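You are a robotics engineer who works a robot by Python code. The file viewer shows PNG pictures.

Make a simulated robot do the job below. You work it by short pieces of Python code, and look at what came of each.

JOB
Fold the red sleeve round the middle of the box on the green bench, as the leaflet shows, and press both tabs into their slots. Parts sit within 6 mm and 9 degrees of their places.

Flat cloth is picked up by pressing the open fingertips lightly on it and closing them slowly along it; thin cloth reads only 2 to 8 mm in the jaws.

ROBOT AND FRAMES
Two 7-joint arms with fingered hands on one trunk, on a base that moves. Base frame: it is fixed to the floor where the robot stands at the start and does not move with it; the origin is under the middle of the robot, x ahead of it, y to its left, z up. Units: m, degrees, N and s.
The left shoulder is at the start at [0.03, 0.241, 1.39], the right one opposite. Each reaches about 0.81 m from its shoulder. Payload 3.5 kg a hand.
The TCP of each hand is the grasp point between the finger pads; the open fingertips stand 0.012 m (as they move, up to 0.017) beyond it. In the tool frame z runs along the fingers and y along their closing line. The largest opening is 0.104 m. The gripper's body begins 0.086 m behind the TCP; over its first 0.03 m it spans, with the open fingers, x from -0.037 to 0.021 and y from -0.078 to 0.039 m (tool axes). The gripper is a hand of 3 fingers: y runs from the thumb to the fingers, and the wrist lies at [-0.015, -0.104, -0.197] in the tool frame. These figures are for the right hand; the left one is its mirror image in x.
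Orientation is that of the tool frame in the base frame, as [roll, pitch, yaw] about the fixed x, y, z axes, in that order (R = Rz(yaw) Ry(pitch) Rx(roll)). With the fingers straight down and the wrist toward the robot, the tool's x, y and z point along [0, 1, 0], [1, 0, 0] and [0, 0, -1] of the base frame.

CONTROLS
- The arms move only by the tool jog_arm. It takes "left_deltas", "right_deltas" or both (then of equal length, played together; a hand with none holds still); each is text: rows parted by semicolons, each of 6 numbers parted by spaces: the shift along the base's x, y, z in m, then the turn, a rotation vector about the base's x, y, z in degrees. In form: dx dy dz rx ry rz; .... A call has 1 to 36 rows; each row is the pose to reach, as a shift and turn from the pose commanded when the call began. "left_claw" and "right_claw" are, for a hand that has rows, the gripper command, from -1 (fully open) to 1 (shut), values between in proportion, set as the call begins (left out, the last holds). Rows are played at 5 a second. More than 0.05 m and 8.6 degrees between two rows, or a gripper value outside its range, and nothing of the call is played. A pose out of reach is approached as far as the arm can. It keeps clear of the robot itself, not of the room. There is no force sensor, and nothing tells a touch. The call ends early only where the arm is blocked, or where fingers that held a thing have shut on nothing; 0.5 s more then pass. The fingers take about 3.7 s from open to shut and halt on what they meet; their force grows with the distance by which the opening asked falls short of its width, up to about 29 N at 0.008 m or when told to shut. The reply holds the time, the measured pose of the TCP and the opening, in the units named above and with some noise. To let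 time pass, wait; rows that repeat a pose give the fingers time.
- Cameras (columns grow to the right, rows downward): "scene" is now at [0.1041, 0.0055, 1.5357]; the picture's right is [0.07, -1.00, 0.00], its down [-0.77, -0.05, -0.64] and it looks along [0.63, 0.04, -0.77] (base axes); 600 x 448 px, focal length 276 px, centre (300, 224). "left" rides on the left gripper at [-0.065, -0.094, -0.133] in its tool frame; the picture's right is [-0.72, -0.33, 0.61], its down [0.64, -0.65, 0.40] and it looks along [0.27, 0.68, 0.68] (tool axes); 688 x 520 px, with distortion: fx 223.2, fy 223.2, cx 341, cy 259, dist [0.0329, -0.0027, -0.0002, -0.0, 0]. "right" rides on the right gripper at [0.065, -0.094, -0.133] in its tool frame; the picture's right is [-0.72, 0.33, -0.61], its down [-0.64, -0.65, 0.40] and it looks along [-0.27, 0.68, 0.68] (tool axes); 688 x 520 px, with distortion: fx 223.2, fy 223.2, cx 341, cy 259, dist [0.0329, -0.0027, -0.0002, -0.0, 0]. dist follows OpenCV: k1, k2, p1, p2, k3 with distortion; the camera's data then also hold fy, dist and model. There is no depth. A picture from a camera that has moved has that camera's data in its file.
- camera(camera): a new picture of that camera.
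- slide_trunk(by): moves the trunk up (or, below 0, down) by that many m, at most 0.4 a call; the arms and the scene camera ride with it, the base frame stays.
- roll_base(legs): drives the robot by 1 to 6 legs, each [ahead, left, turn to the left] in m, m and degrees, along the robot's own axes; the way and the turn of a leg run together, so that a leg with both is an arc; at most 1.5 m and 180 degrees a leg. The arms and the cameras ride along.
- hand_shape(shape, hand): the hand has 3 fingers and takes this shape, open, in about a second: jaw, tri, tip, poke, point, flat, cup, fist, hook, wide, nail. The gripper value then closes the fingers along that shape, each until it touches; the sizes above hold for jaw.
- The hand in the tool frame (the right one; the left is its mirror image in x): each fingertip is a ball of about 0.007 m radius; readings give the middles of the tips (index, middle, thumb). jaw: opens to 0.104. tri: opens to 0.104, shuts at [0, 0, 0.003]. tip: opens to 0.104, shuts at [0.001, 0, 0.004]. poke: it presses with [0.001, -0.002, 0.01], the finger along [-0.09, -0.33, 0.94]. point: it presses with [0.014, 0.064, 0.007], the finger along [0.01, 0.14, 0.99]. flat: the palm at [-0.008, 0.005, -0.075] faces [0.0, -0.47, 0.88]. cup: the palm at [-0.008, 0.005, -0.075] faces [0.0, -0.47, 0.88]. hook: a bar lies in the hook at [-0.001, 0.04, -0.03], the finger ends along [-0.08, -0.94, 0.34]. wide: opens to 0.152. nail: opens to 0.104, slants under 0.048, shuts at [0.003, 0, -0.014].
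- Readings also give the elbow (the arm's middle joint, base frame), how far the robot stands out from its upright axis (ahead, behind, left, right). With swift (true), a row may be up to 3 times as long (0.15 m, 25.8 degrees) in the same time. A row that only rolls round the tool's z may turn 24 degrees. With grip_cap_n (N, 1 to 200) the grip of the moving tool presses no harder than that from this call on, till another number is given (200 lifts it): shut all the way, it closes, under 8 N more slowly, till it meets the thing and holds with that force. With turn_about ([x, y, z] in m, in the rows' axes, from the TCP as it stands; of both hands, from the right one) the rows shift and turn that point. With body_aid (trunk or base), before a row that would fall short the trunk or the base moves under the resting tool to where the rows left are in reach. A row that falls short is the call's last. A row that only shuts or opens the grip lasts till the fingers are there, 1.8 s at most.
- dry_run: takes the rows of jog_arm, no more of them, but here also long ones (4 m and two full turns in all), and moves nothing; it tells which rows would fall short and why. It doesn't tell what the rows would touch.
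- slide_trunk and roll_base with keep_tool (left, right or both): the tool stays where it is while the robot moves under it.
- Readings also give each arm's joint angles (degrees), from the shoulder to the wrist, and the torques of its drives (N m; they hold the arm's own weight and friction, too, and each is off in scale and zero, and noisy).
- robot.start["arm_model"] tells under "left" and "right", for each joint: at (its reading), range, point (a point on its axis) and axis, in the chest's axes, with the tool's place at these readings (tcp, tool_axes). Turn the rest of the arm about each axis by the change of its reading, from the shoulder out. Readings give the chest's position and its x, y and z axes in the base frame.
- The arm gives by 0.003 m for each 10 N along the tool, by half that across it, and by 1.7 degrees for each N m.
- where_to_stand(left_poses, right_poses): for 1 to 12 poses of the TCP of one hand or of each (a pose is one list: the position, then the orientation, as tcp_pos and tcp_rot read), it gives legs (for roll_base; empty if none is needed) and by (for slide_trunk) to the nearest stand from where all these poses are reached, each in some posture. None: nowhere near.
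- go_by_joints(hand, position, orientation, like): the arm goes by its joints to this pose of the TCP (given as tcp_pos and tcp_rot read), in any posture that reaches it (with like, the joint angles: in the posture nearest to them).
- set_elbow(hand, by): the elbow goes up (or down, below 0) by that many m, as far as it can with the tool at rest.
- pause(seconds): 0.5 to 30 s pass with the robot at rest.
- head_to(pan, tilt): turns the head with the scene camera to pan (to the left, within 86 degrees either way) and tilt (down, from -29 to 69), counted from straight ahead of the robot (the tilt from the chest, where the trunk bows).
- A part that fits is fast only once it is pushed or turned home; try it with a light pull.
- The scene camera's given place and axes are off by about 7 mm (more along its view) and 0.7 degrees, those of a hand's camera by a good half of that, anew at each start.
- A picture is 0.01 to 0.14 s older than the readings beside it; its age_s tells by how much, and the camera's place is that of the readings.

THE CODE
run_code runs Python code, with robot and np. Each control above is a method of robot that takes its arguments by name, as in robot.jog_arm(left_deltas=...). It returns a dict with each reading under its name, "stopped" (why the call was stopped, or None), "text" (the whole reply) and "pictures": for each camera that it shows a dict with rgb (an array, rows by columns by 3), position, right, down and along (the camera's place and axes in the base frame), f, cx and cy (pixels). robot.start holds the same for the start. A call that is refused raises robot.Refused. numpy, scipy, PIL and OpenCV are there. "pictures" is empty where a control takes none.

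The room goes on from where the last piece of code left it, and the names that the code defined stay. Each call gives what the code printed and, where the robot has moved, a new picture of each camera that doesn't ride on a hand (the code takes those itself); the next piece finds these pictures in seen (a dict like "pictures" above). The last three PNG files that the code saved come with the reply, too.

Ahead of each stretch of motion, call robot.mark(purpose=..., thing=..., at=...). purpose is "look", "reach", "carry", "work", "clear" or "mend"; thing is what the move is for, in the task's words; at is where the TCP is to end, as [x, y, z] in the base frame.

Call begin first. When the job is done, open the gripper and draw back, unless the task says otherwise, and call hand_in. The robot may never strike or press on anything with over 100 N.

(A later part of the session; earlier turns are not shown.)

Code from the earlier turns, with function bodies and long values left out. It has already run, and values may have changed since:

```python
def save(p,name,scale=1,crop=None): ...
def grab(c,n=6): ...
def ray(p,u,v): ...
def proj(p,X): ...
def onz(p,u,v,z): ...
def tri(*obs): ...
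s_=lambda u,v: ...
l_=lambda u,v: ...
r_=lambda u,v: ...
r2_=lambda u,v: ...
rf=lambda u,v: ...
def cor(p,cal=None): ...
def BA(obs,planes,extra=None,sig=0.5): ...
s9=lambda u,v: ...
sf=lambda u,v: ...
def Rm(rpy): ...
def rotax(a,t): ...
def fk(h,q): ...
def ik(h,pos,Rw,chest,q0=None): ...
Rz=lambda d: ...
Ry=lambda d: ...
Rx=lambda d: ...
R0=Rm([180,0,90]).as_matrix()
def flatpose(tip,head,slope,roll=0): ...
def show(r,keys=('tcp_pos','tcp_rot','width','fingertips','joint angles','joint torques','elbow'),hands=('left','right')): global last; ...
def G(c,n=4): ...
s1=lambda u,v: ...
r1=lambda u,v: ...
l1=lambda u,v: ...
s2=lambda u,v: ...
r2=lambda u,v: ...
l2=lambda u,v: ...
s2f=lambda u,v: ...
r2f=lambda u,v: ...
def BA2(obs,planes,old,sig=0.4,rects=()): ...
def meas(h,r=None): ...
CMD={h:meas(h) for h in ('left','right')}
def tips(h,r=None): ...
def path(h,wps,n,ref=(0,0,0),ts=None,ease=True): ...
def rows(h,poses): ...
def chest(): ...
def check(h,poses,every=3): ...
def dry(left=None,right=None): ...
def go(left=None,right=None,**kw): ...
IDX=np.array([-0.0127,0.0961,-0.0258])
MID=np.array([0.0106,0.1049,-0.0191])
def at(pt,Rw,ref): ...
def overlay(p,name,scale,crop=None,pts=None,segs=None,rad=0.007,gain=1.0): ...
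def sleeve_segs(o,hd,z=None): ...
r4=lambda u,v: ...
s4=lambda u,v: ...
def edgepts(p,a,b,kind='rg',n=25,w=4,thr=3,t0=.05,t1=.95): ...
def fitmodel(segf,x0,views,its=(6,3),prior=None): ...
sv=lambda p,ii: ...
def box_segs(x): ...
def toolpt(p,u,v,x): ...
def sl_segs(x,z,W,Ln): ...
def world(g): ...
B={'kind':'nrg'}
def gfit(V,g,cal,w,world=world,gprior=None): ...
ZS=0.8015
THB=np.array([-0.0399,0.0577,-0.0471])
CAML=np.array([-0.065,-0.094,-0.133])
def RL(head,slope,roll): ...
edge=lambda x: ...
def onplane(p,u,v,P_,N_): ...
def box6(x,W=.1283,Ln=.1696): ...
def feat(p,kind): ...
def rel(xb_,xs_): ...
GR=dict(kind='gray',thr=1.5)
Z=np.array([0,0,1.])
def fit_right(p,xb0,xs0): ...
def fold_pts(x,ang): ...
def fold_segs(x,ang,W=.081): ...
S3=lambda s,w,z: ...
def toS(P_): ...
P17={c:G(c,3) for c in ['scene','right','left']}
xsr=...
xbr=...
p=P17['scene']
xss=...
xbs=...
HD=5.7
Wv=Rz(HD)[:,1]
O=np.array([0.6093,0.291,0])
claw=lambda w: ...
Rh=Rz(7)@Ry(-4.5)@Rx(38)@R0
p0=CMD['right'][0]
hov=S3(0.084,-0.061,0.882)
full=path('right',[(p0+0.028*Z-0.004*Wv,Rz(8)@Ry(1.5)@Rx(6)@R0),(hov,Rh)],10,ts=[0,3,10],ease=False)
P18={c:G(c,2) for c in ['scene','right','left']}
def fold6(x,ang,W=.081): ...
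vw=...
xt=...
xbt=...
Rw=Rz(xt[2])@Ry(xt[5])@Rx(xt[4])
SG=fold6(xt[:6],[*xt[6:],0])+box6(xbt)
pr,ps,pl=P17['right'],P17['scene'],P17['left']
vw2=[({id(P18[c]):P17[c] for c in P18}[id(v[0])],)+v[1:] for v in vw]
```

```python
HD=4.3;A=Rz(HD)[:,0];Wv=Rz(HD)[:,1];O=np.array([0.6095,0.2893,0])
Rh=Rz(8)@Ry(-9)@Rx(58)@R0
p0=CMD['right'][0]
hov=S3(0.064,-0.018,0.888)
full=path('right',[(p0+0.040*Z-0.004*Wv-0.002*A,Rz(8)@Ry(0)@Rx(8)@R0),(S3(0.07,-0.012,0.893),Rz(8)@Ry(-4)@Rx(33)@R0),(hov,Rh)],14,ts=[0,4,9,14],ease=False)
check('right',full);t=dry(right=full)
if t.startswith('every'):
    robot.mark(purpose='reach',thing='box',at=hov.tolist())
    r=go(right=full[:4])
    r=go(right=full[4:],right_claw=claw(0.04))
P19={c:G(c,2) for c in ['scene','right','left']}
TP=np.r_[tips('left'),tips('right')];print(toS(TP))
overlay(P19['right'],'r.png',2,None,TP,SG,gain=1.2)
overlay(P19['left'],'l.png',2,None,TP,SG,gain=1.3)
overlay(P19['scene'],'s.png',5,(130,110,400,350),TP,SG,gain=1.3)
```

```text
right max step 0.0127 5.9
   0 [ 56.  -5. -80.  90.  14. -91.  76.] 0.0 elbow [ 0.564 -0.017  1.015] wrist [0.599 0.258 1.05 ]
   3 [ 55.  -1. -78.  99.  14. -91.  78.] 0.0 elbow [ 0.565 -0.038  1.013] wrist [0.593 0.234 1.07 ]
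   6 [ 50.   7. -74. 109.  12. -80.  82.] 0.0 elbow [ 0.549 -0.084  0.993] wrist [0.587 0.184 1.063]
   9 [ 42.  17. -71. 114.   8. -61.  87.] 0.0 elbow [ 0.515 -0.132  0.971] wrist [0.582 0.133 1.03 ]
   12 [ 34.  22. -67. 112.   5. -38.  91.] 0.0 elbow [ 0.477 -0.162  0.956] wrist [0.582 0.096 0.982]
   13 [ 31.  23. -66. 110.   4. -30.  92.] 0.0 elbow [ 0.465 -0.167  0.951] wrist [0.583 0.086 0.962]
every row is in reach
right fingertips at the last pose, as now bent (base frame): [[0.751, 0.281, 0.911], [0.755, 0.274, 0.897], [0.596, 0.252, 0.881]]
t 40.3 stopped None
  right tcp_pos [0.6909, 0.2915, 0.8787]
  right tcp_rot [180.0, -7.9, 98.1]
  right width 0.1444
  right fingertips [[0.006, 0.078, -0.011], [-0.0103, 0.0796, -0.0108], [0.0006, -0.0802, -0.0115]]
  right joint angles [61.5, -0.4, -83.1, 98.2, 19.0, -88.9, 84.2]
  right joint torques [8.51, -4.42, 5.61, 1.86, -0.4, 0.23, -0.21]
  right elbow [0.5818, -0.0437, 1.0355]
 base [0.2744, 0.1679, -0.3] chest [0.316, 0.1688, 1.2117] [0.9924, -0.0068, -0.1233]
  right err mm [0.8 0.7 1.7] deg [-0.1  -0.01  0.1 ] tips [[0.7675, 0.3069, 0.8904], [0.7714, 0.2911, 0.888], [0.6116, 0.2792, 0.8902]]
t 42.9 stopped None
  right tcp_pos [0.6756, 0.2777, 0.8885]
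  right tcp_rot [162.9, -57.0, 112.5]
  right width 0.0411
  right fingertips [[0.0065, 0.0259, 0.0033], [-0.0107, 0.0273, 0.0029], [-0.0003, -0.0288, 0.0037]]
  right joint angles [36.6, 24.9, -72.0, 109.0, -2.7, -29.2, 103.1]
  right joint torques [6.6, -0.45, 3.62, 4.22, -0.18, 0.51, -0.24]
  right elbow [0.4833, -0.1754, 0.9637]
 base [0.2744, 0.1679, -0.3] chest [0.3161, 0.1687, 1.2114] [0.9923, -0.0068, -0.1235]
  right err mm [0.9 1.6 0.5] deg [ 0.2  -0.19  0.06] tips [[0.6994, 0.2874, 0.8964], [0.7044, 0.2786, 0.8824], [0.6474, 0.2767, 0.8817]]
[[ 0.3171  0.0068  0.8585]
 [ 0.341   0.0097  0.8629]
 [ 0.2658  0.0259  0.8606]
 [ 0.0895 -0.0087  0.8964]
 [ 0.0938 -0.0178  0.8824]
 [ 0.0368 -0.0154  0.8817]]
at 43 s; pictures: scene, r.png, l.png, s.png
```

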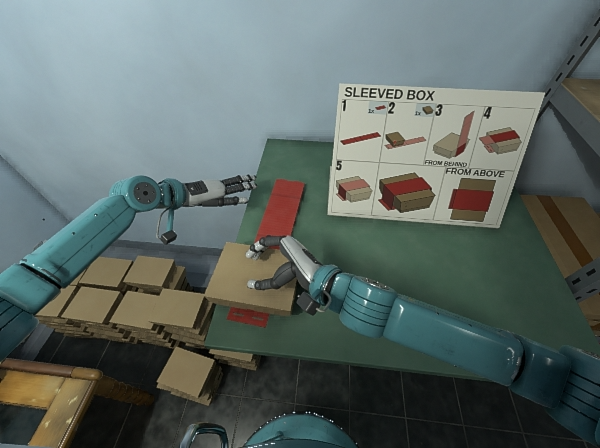

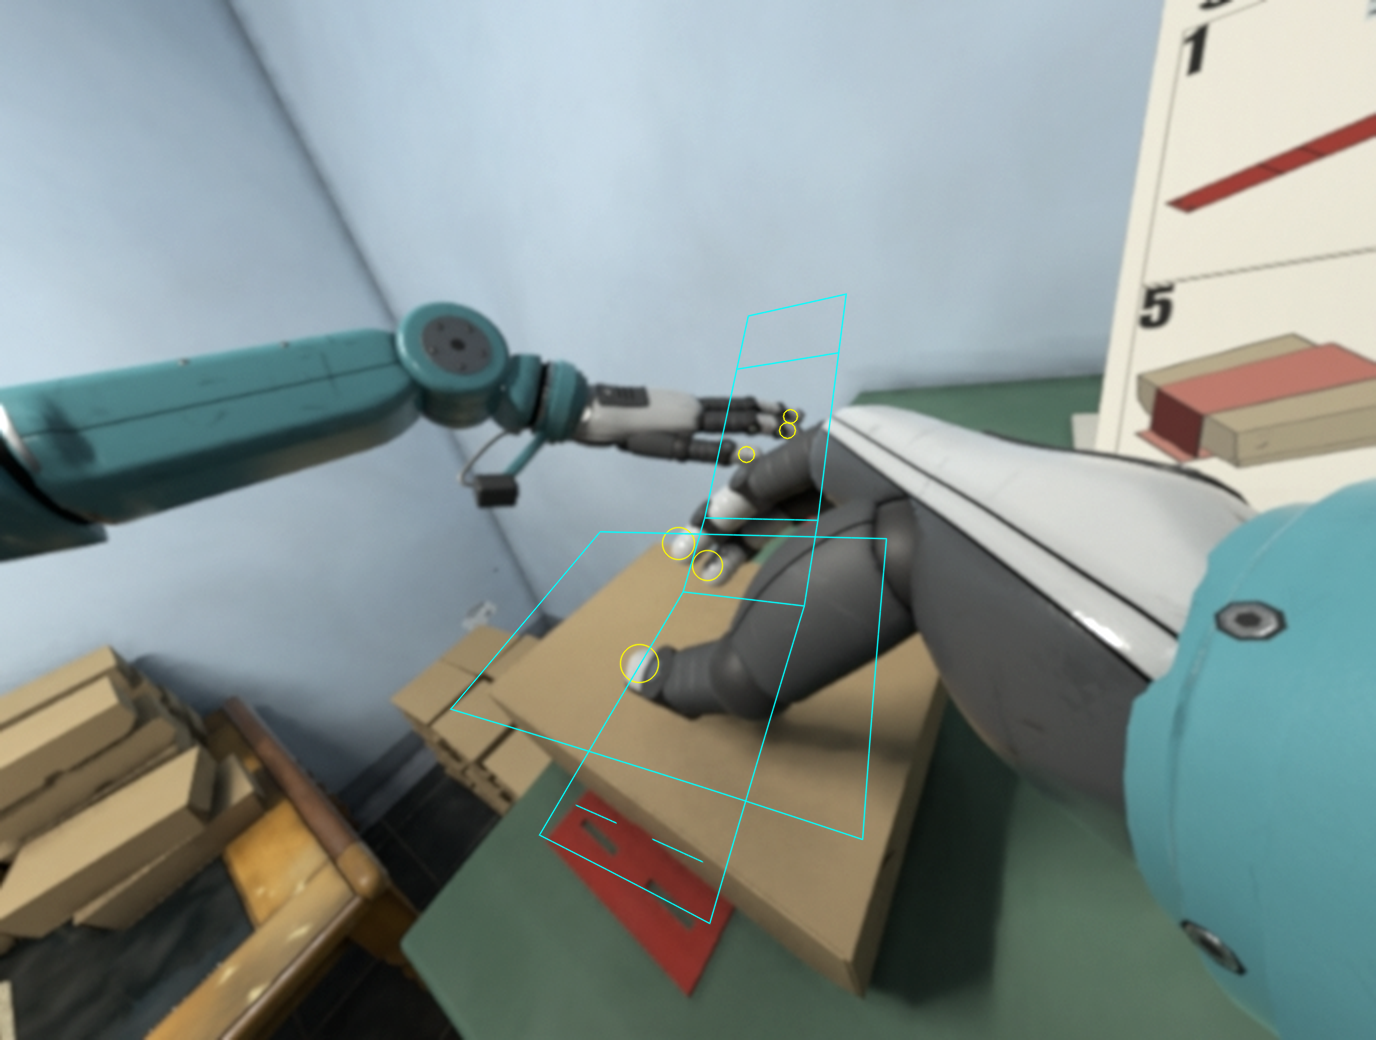

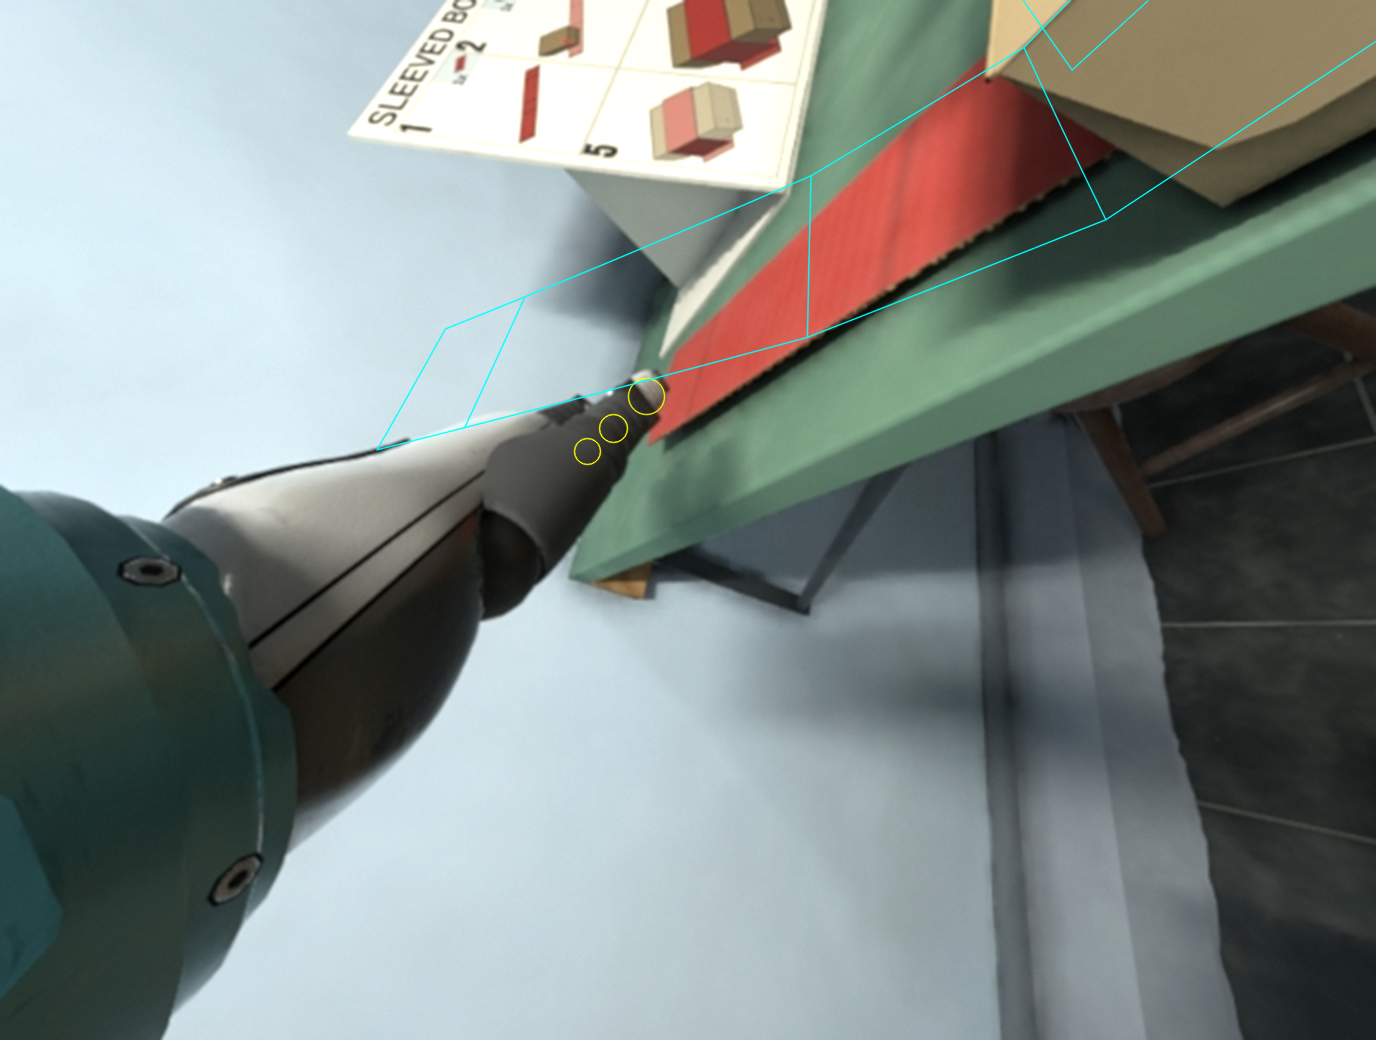

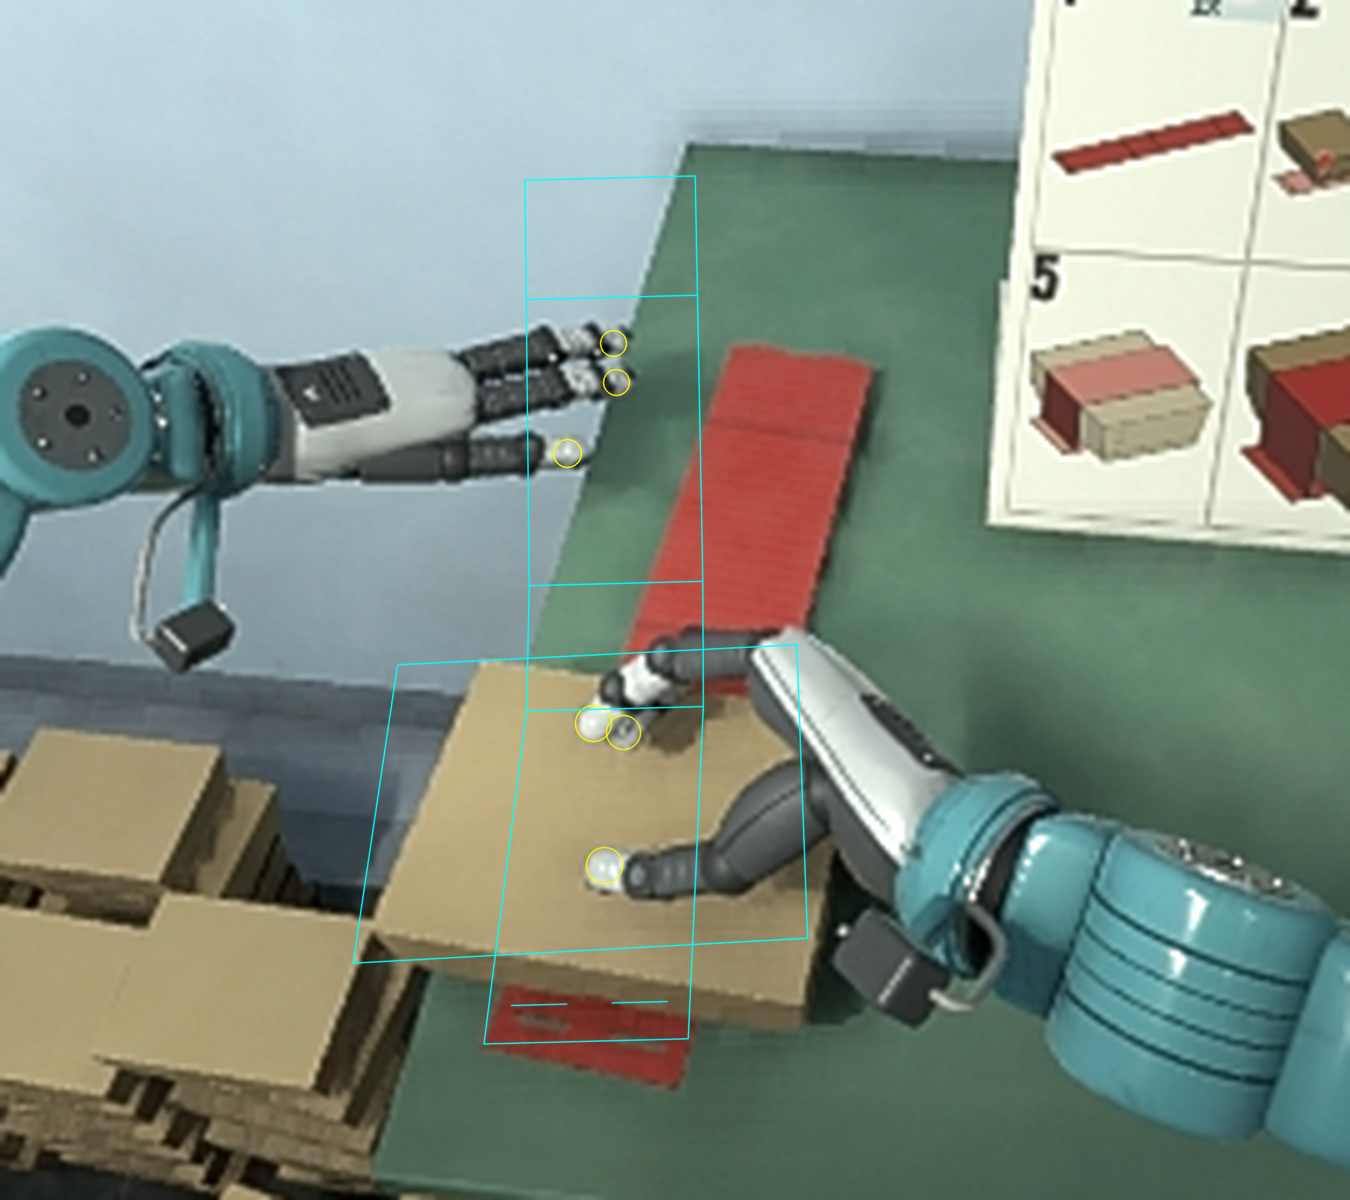

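```python
pr,ps,pl=P19['right'],P19['scene'],P19['left']
sc=lambda u,v:(cor(ps),130+u/5,110+v/5)
a=onz(*sc(487,1047),ZS);b=onz(*sc(678,1089),ZS);print(a,b,tri(sc(731,347),(cor(pl),648/2,444/2)))
vw=[(pr,0,B),(pr,5,dict(B,t0=.01,t1=.12)),(pr,9,dict(B,t0=.01,t1=.12)),
(ps,0,B),(ps,4,B),(ps,7,B),(ps,8,B),(ps,5,dict(B,t0=.01,t1=.1)),(ps,9,dict(B,t0=.01,t1=.1)),(ps,12,B),(ps,11,dict(B,t0=.2)),
(pl,6,B),(pl,7,B),(pl,8,B),(pl,10,B),(pl,11,B),(pl,12,B)]
o_=(a+b)/2
xt=fitmodel(lambda x:fold_segs([*x[:3],ZS],x[3:]),[o_[0],o_[1],-12,4,0,0],vw,its=(12,8,5,3),prior=lambda x:[x[5]*.5])
for P_ in fold_pts([*xt[:3],ZS],xt[3:]):print(P_)
c_=o_+.083*Rz(xt[2])[:,0]
xbt=fitmodel(lambda x:box6([*x,.8545,0,0]),[c_[0],c_[1]-.003,xt[2]+1.5],[(ps,3,dict(kind='rb',t1=.7)),(ps,2,dict(B,t0=.8)),(ps,1,dict(B,t0=.05,t1=.3)),(ps,0,GR)],its=(5,3,2));rel(xbt,xt)
SG=fold_segs([*xt[:3],ZS],xt[3:])+box6([*xbt,.8545,0,0])
overlay(P19['right'],'r.png',4,(200,230,520,520),None,SG,gain=1.2)
overlay(P19['left'],'l.png',4,(280,0,688,300),None,SG,gain=1.3)
overlay(P19['scene'],'s.png',5,(130,110,400,350),None,SG,gain=1.3)
```

```text
[0.6061 0.3286 0.8015] [0.5937 0.2507 0.8015] (array([0.998 , 0.272 , 0.8175]), [np.float64(0.0006866130946091347), np.float64(0.0006866130946088919)])
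n [25, 25, 25, 25, 25, 25, 25, 25, 25, 25, 25, 14, 2, 25, 12, 25, 25] med 0.51 [ 0.6006  0.2874 -8.0256  5.8338 -3.0034 -0.7143]
[0.6006 0.2874 0.8015]
[0.7491 0.2664 0.8015]
[0.8067 0.2583 0.8074]
[0.9407 0.2394 0.8141]
[0.9977 0.2314 0.8163]
n [25, 25, 25, 25] med 0.2 [ 0.6826  0.2756 -6.5522]
box in sleeve frame: s 0.0829 w -0.0002 yaw 1.47
at 43 s; pictures: r.png, l.png, s.png
```

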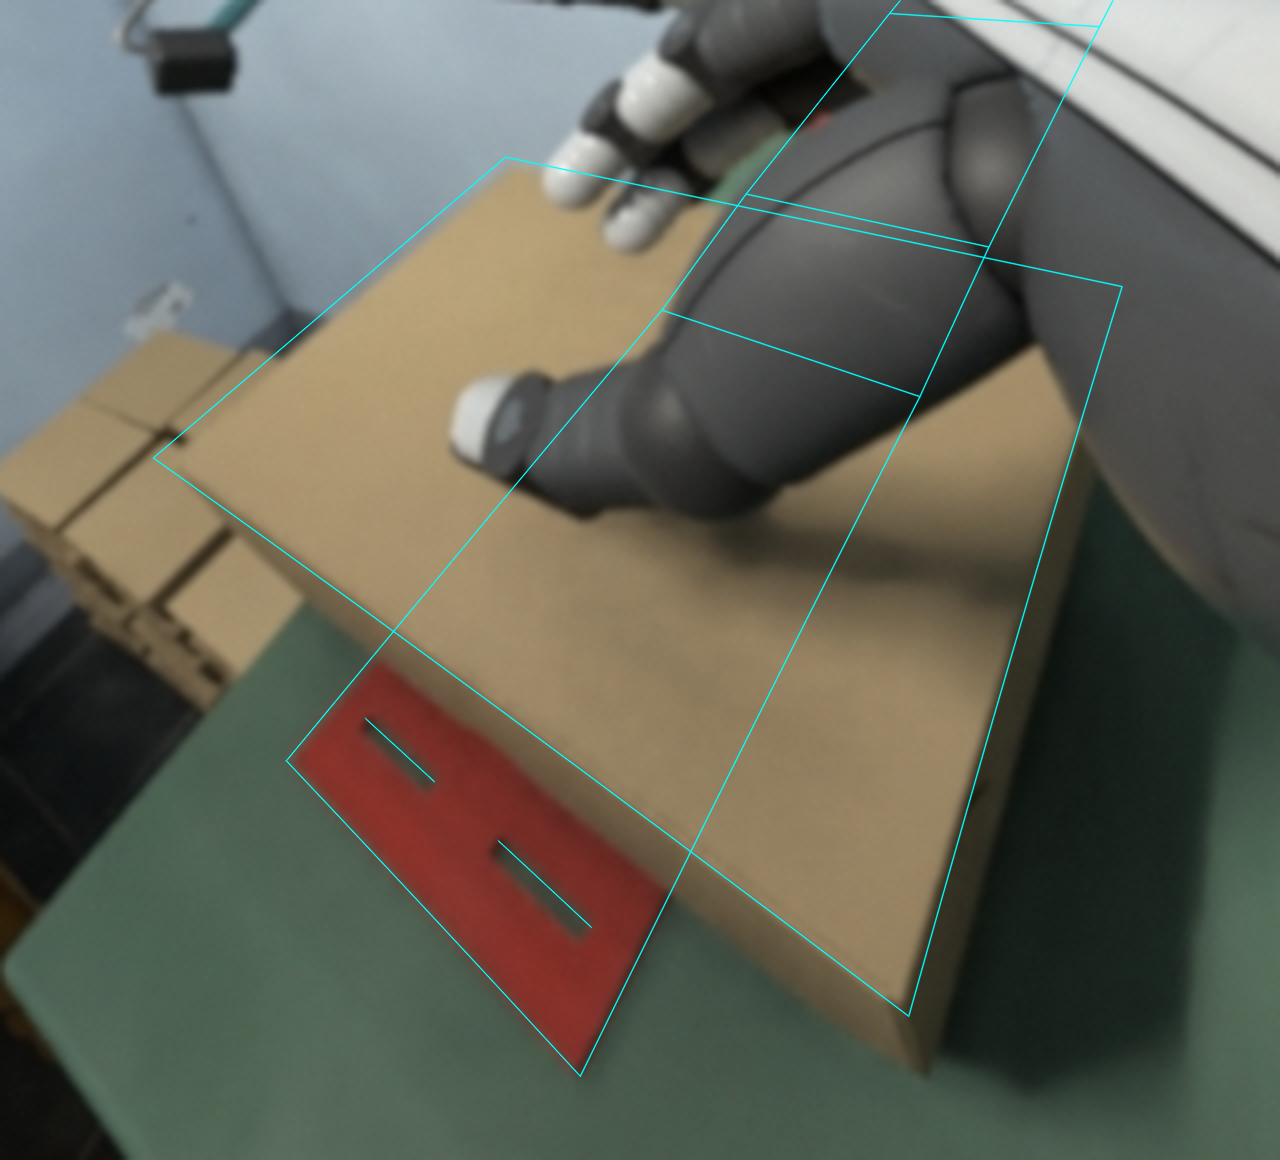

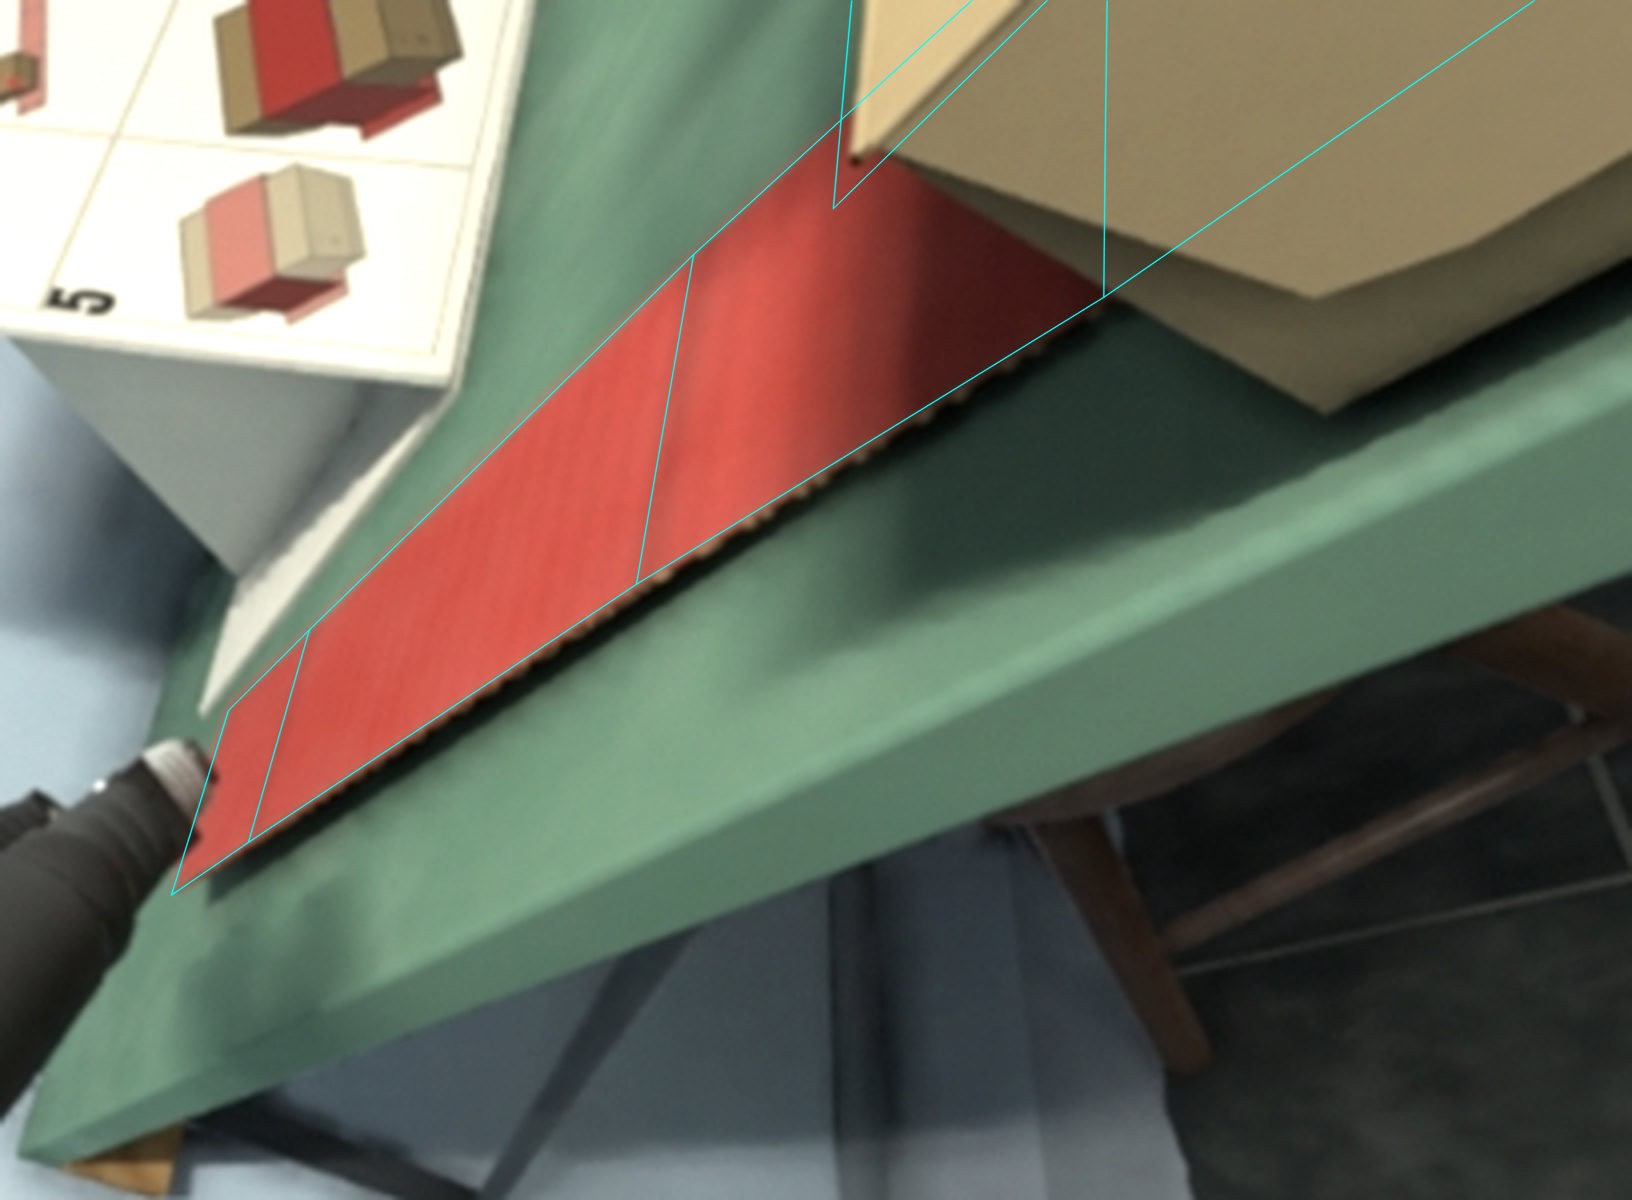

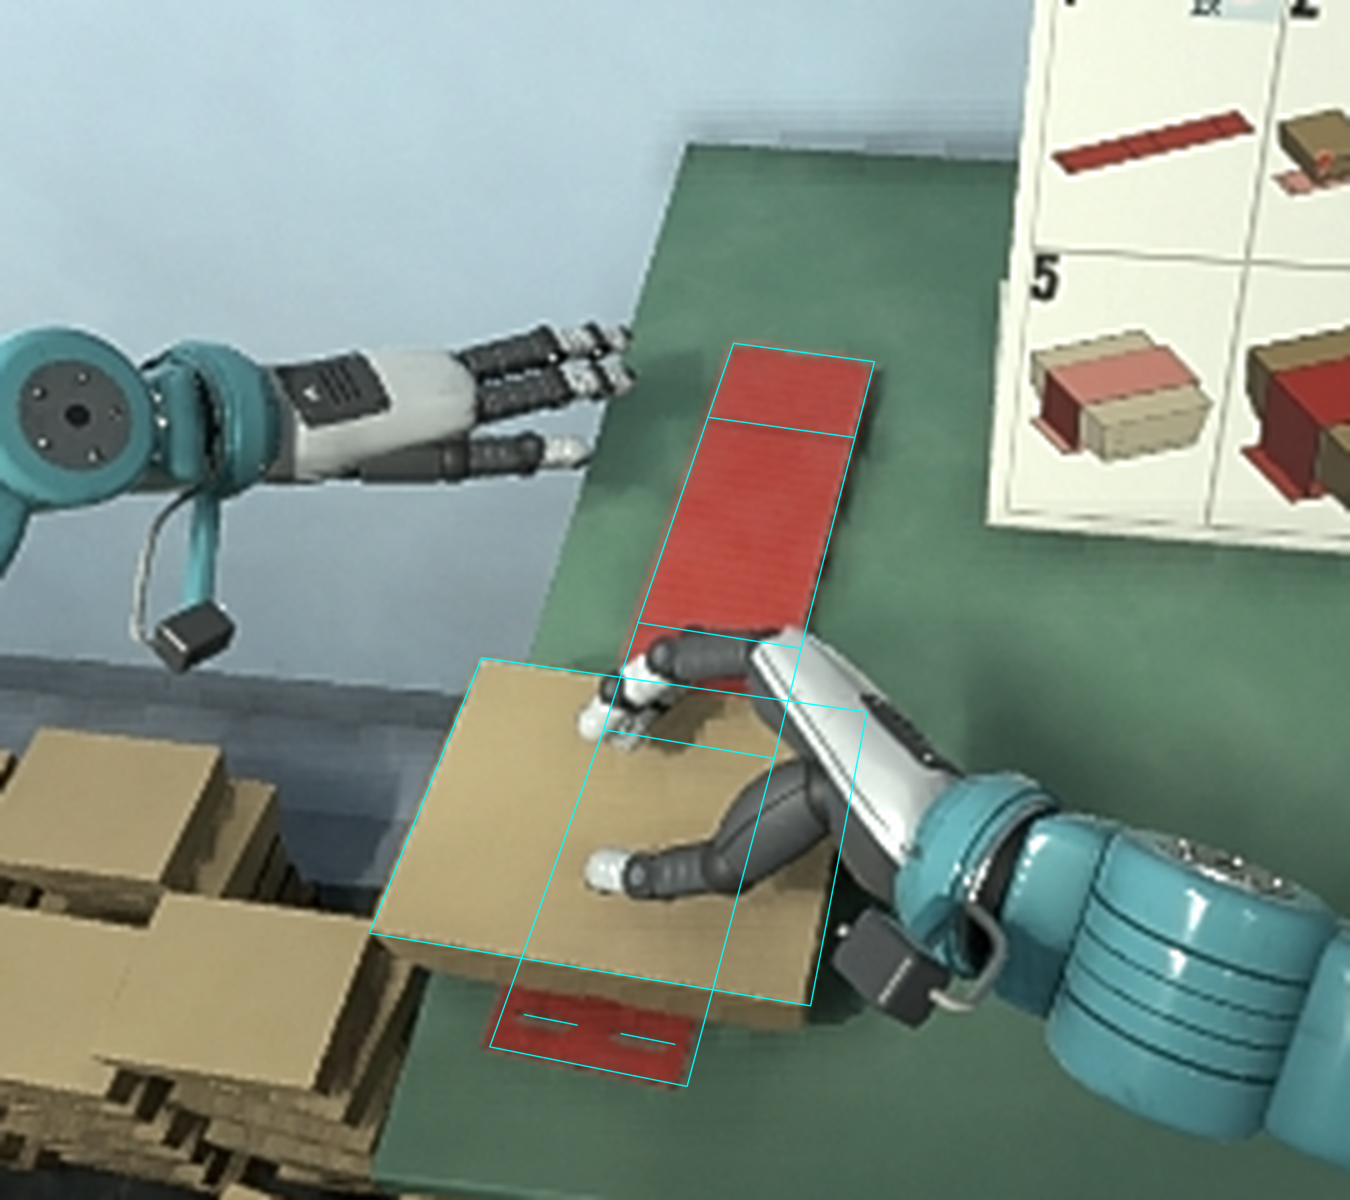

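```python
HD=-8.05;A=Rz(HD)[:,0];Wv=Rz(HD)[:,1];O=np.array([0.6003,0.2883,0])
RM=np.array(last['right_fingertips'][1]);RT=np.array(last['right_fingertips'][2])
Rh=Rz(-2)@Ry(-8)@Rx(58)@R0
Rpath=path('right',[at(S3(0.089,-0.017,0.868),Rh,RM),at(S3(0.089,-0.017,0.8565),Rh,RM)],7,RM,ts=[0,4,7])
print(toS(Rpath[-1][0]+Rh@RT))
Lpath=path('left',[at(S3(0.350,0.060,0.8088),RL(-58,12,17),IDX)],7,IDX)
p,Rw=Lpath[-1];print(toS(p+Rw@THB),toS(p+Rw@IDX),toS(p+Rw@MID),toS(p+Rw@CAML))
check('left',Lpath+[at(S3(0.350,0.008,0.8088),RL(-58,12,17),IDX),at(S3(0.345,-0.015,0.84),RL(-64,12,17),IDX)]);t=dry(Lpath,Rpath)
if t.startswith('every'):
    robot.mark(purpose='mend',thing='red sleeve',at=Lpath[-1][0].tolist())
    r=go(Lpath,Rpath)
P20={c:G(c,2) for c in ['scene','right','left']}
TP=np.r_[tips('left'),tips('right')];print(toS(TP))
overlay(P20['right'],'r.png',3,(150,150,560,520),TP,SG,gain=1.2)
overlay(P20['left'],'l.png',3,(200,0,688,360),TP,SG,gain=1.3)
overlay(P20['scene'],'s.png',5,(130,110,400,350),TP,SG,gain=1.3)
```

```text
[ 0.0319 -0.0168  0.857 ]
[0.3013 0.0771 0.8109] [0.35   0.06   0.8088] [0.375  0.0657 0.8115] [0.1718 0.1918 0.8443]
left max step 0.052 6.0
   0 [ 42.  34. -37.  70.  76. -38. -61.] 0.0 elbow [0.504 0.563 1.008] wrist [0.775 0.503 0.969]
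   3 [ 47.  26. -35.  51.  87. -43. -83.] 0.0 elbow [0.537 0.524 1.012] wrist [0.808 0.505 0.944]
   6 [  62.   13.  -28.   12.   96.  -50. -113.] 0.2 elbow [0.596 0.46  1.06 ] wrist [0.837 0.506 0.924]
   8 [ 56.  15. -36.  38.  88. -49. -92.] 0.0 elbow [0.576 0.469 1.031] wrist [0.844 0.444 0.955]
every row is in reach
left fingertips at the last pose, as now bent (base frame): [[0.958, 0.298, 0.809], [0.983, 0.299, 0.813], [0.91, 0.322, 0.811]]
right fingertips at the last pose, as now bent (base frame): [[0.684, 0.27, 0.87], [0.686, 0.26, 0.857], [0.63, 0.268, 0.858]]
t 45.5 stopped None
  left tcp_pos [0.9393, 0.3866, 0.7662]
  left tcp_rot [164.6, -16.3, 28.5]
  left width 0.096
  left fingertips [[-0.0109, 0.0961, -0.0247], [0.0109, 0.106, -0.0197], [-0.0408, 0.0563, -0.0475]]
  left joint angles [61.1, 13.6, -29.9, 15.6, 95.7, -49.2, -110.0]
  left joint torques [14.59, 1.59, 1.47, 3.64, 0.72, -0.01, 0.14]
  left elbow [0.5922, 0.4637, 1.0547]
  right tcp_pos [0.6583, 0.2646, 0.8699]
  right tcp_rot [163.3, -57.5, 102.4]
  right width 0.0397
  right fingertips [[0.006, 0.0268, 0.0044], [-0.0107, 0.0273, 0.0042], [0.0007, -0.0278, 0.0038]]
  right joint angles [21.6, 22.1, -64.8, 112.2, -18.6, -34.8, 106.3]
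  right joint torques [1.0, 1.64, 0.69, -0.71, 0.24, -1.18, -0.48]
  right elbow [0.417, -0.1626, 0.9312]
 base [0.2744, 0.1679, -0.3] chest [0.3155, 0.1686, 1.2114] [0.9924, -0.0068, -0.123]
  left err mm [ 1.4 -0.2  2.2] deg [-0.09  0.31  0.16] tips [[0.959, 0.2993, 0.8105], [0.9831, 0.3001, 0.8145], [0.9098, 0.3232, 0.8131]]
  right err mm [0.6 1.4 6.7] deg [ 0.57 -0.9   0.29] tips [[0.6845, 0.2707, 0.8768], [0.6869, 0.2617, 0.8629], [0.6312, 0.2691, 0.8642]]
[[ 0.3536  0.0612  0.8105]
 [ 0.3774  0.0653  0.8145]
 [ 0.3016  0.0779  0.8131]
 [ 0.0859 -0.0057  0.8768]
 [ 0.0895 -0.0142  0.8629]
 [ 0.0333 -0.0147  0.8642]]
at 46 s; pictures: scene, r.png, l.png, s.png
```

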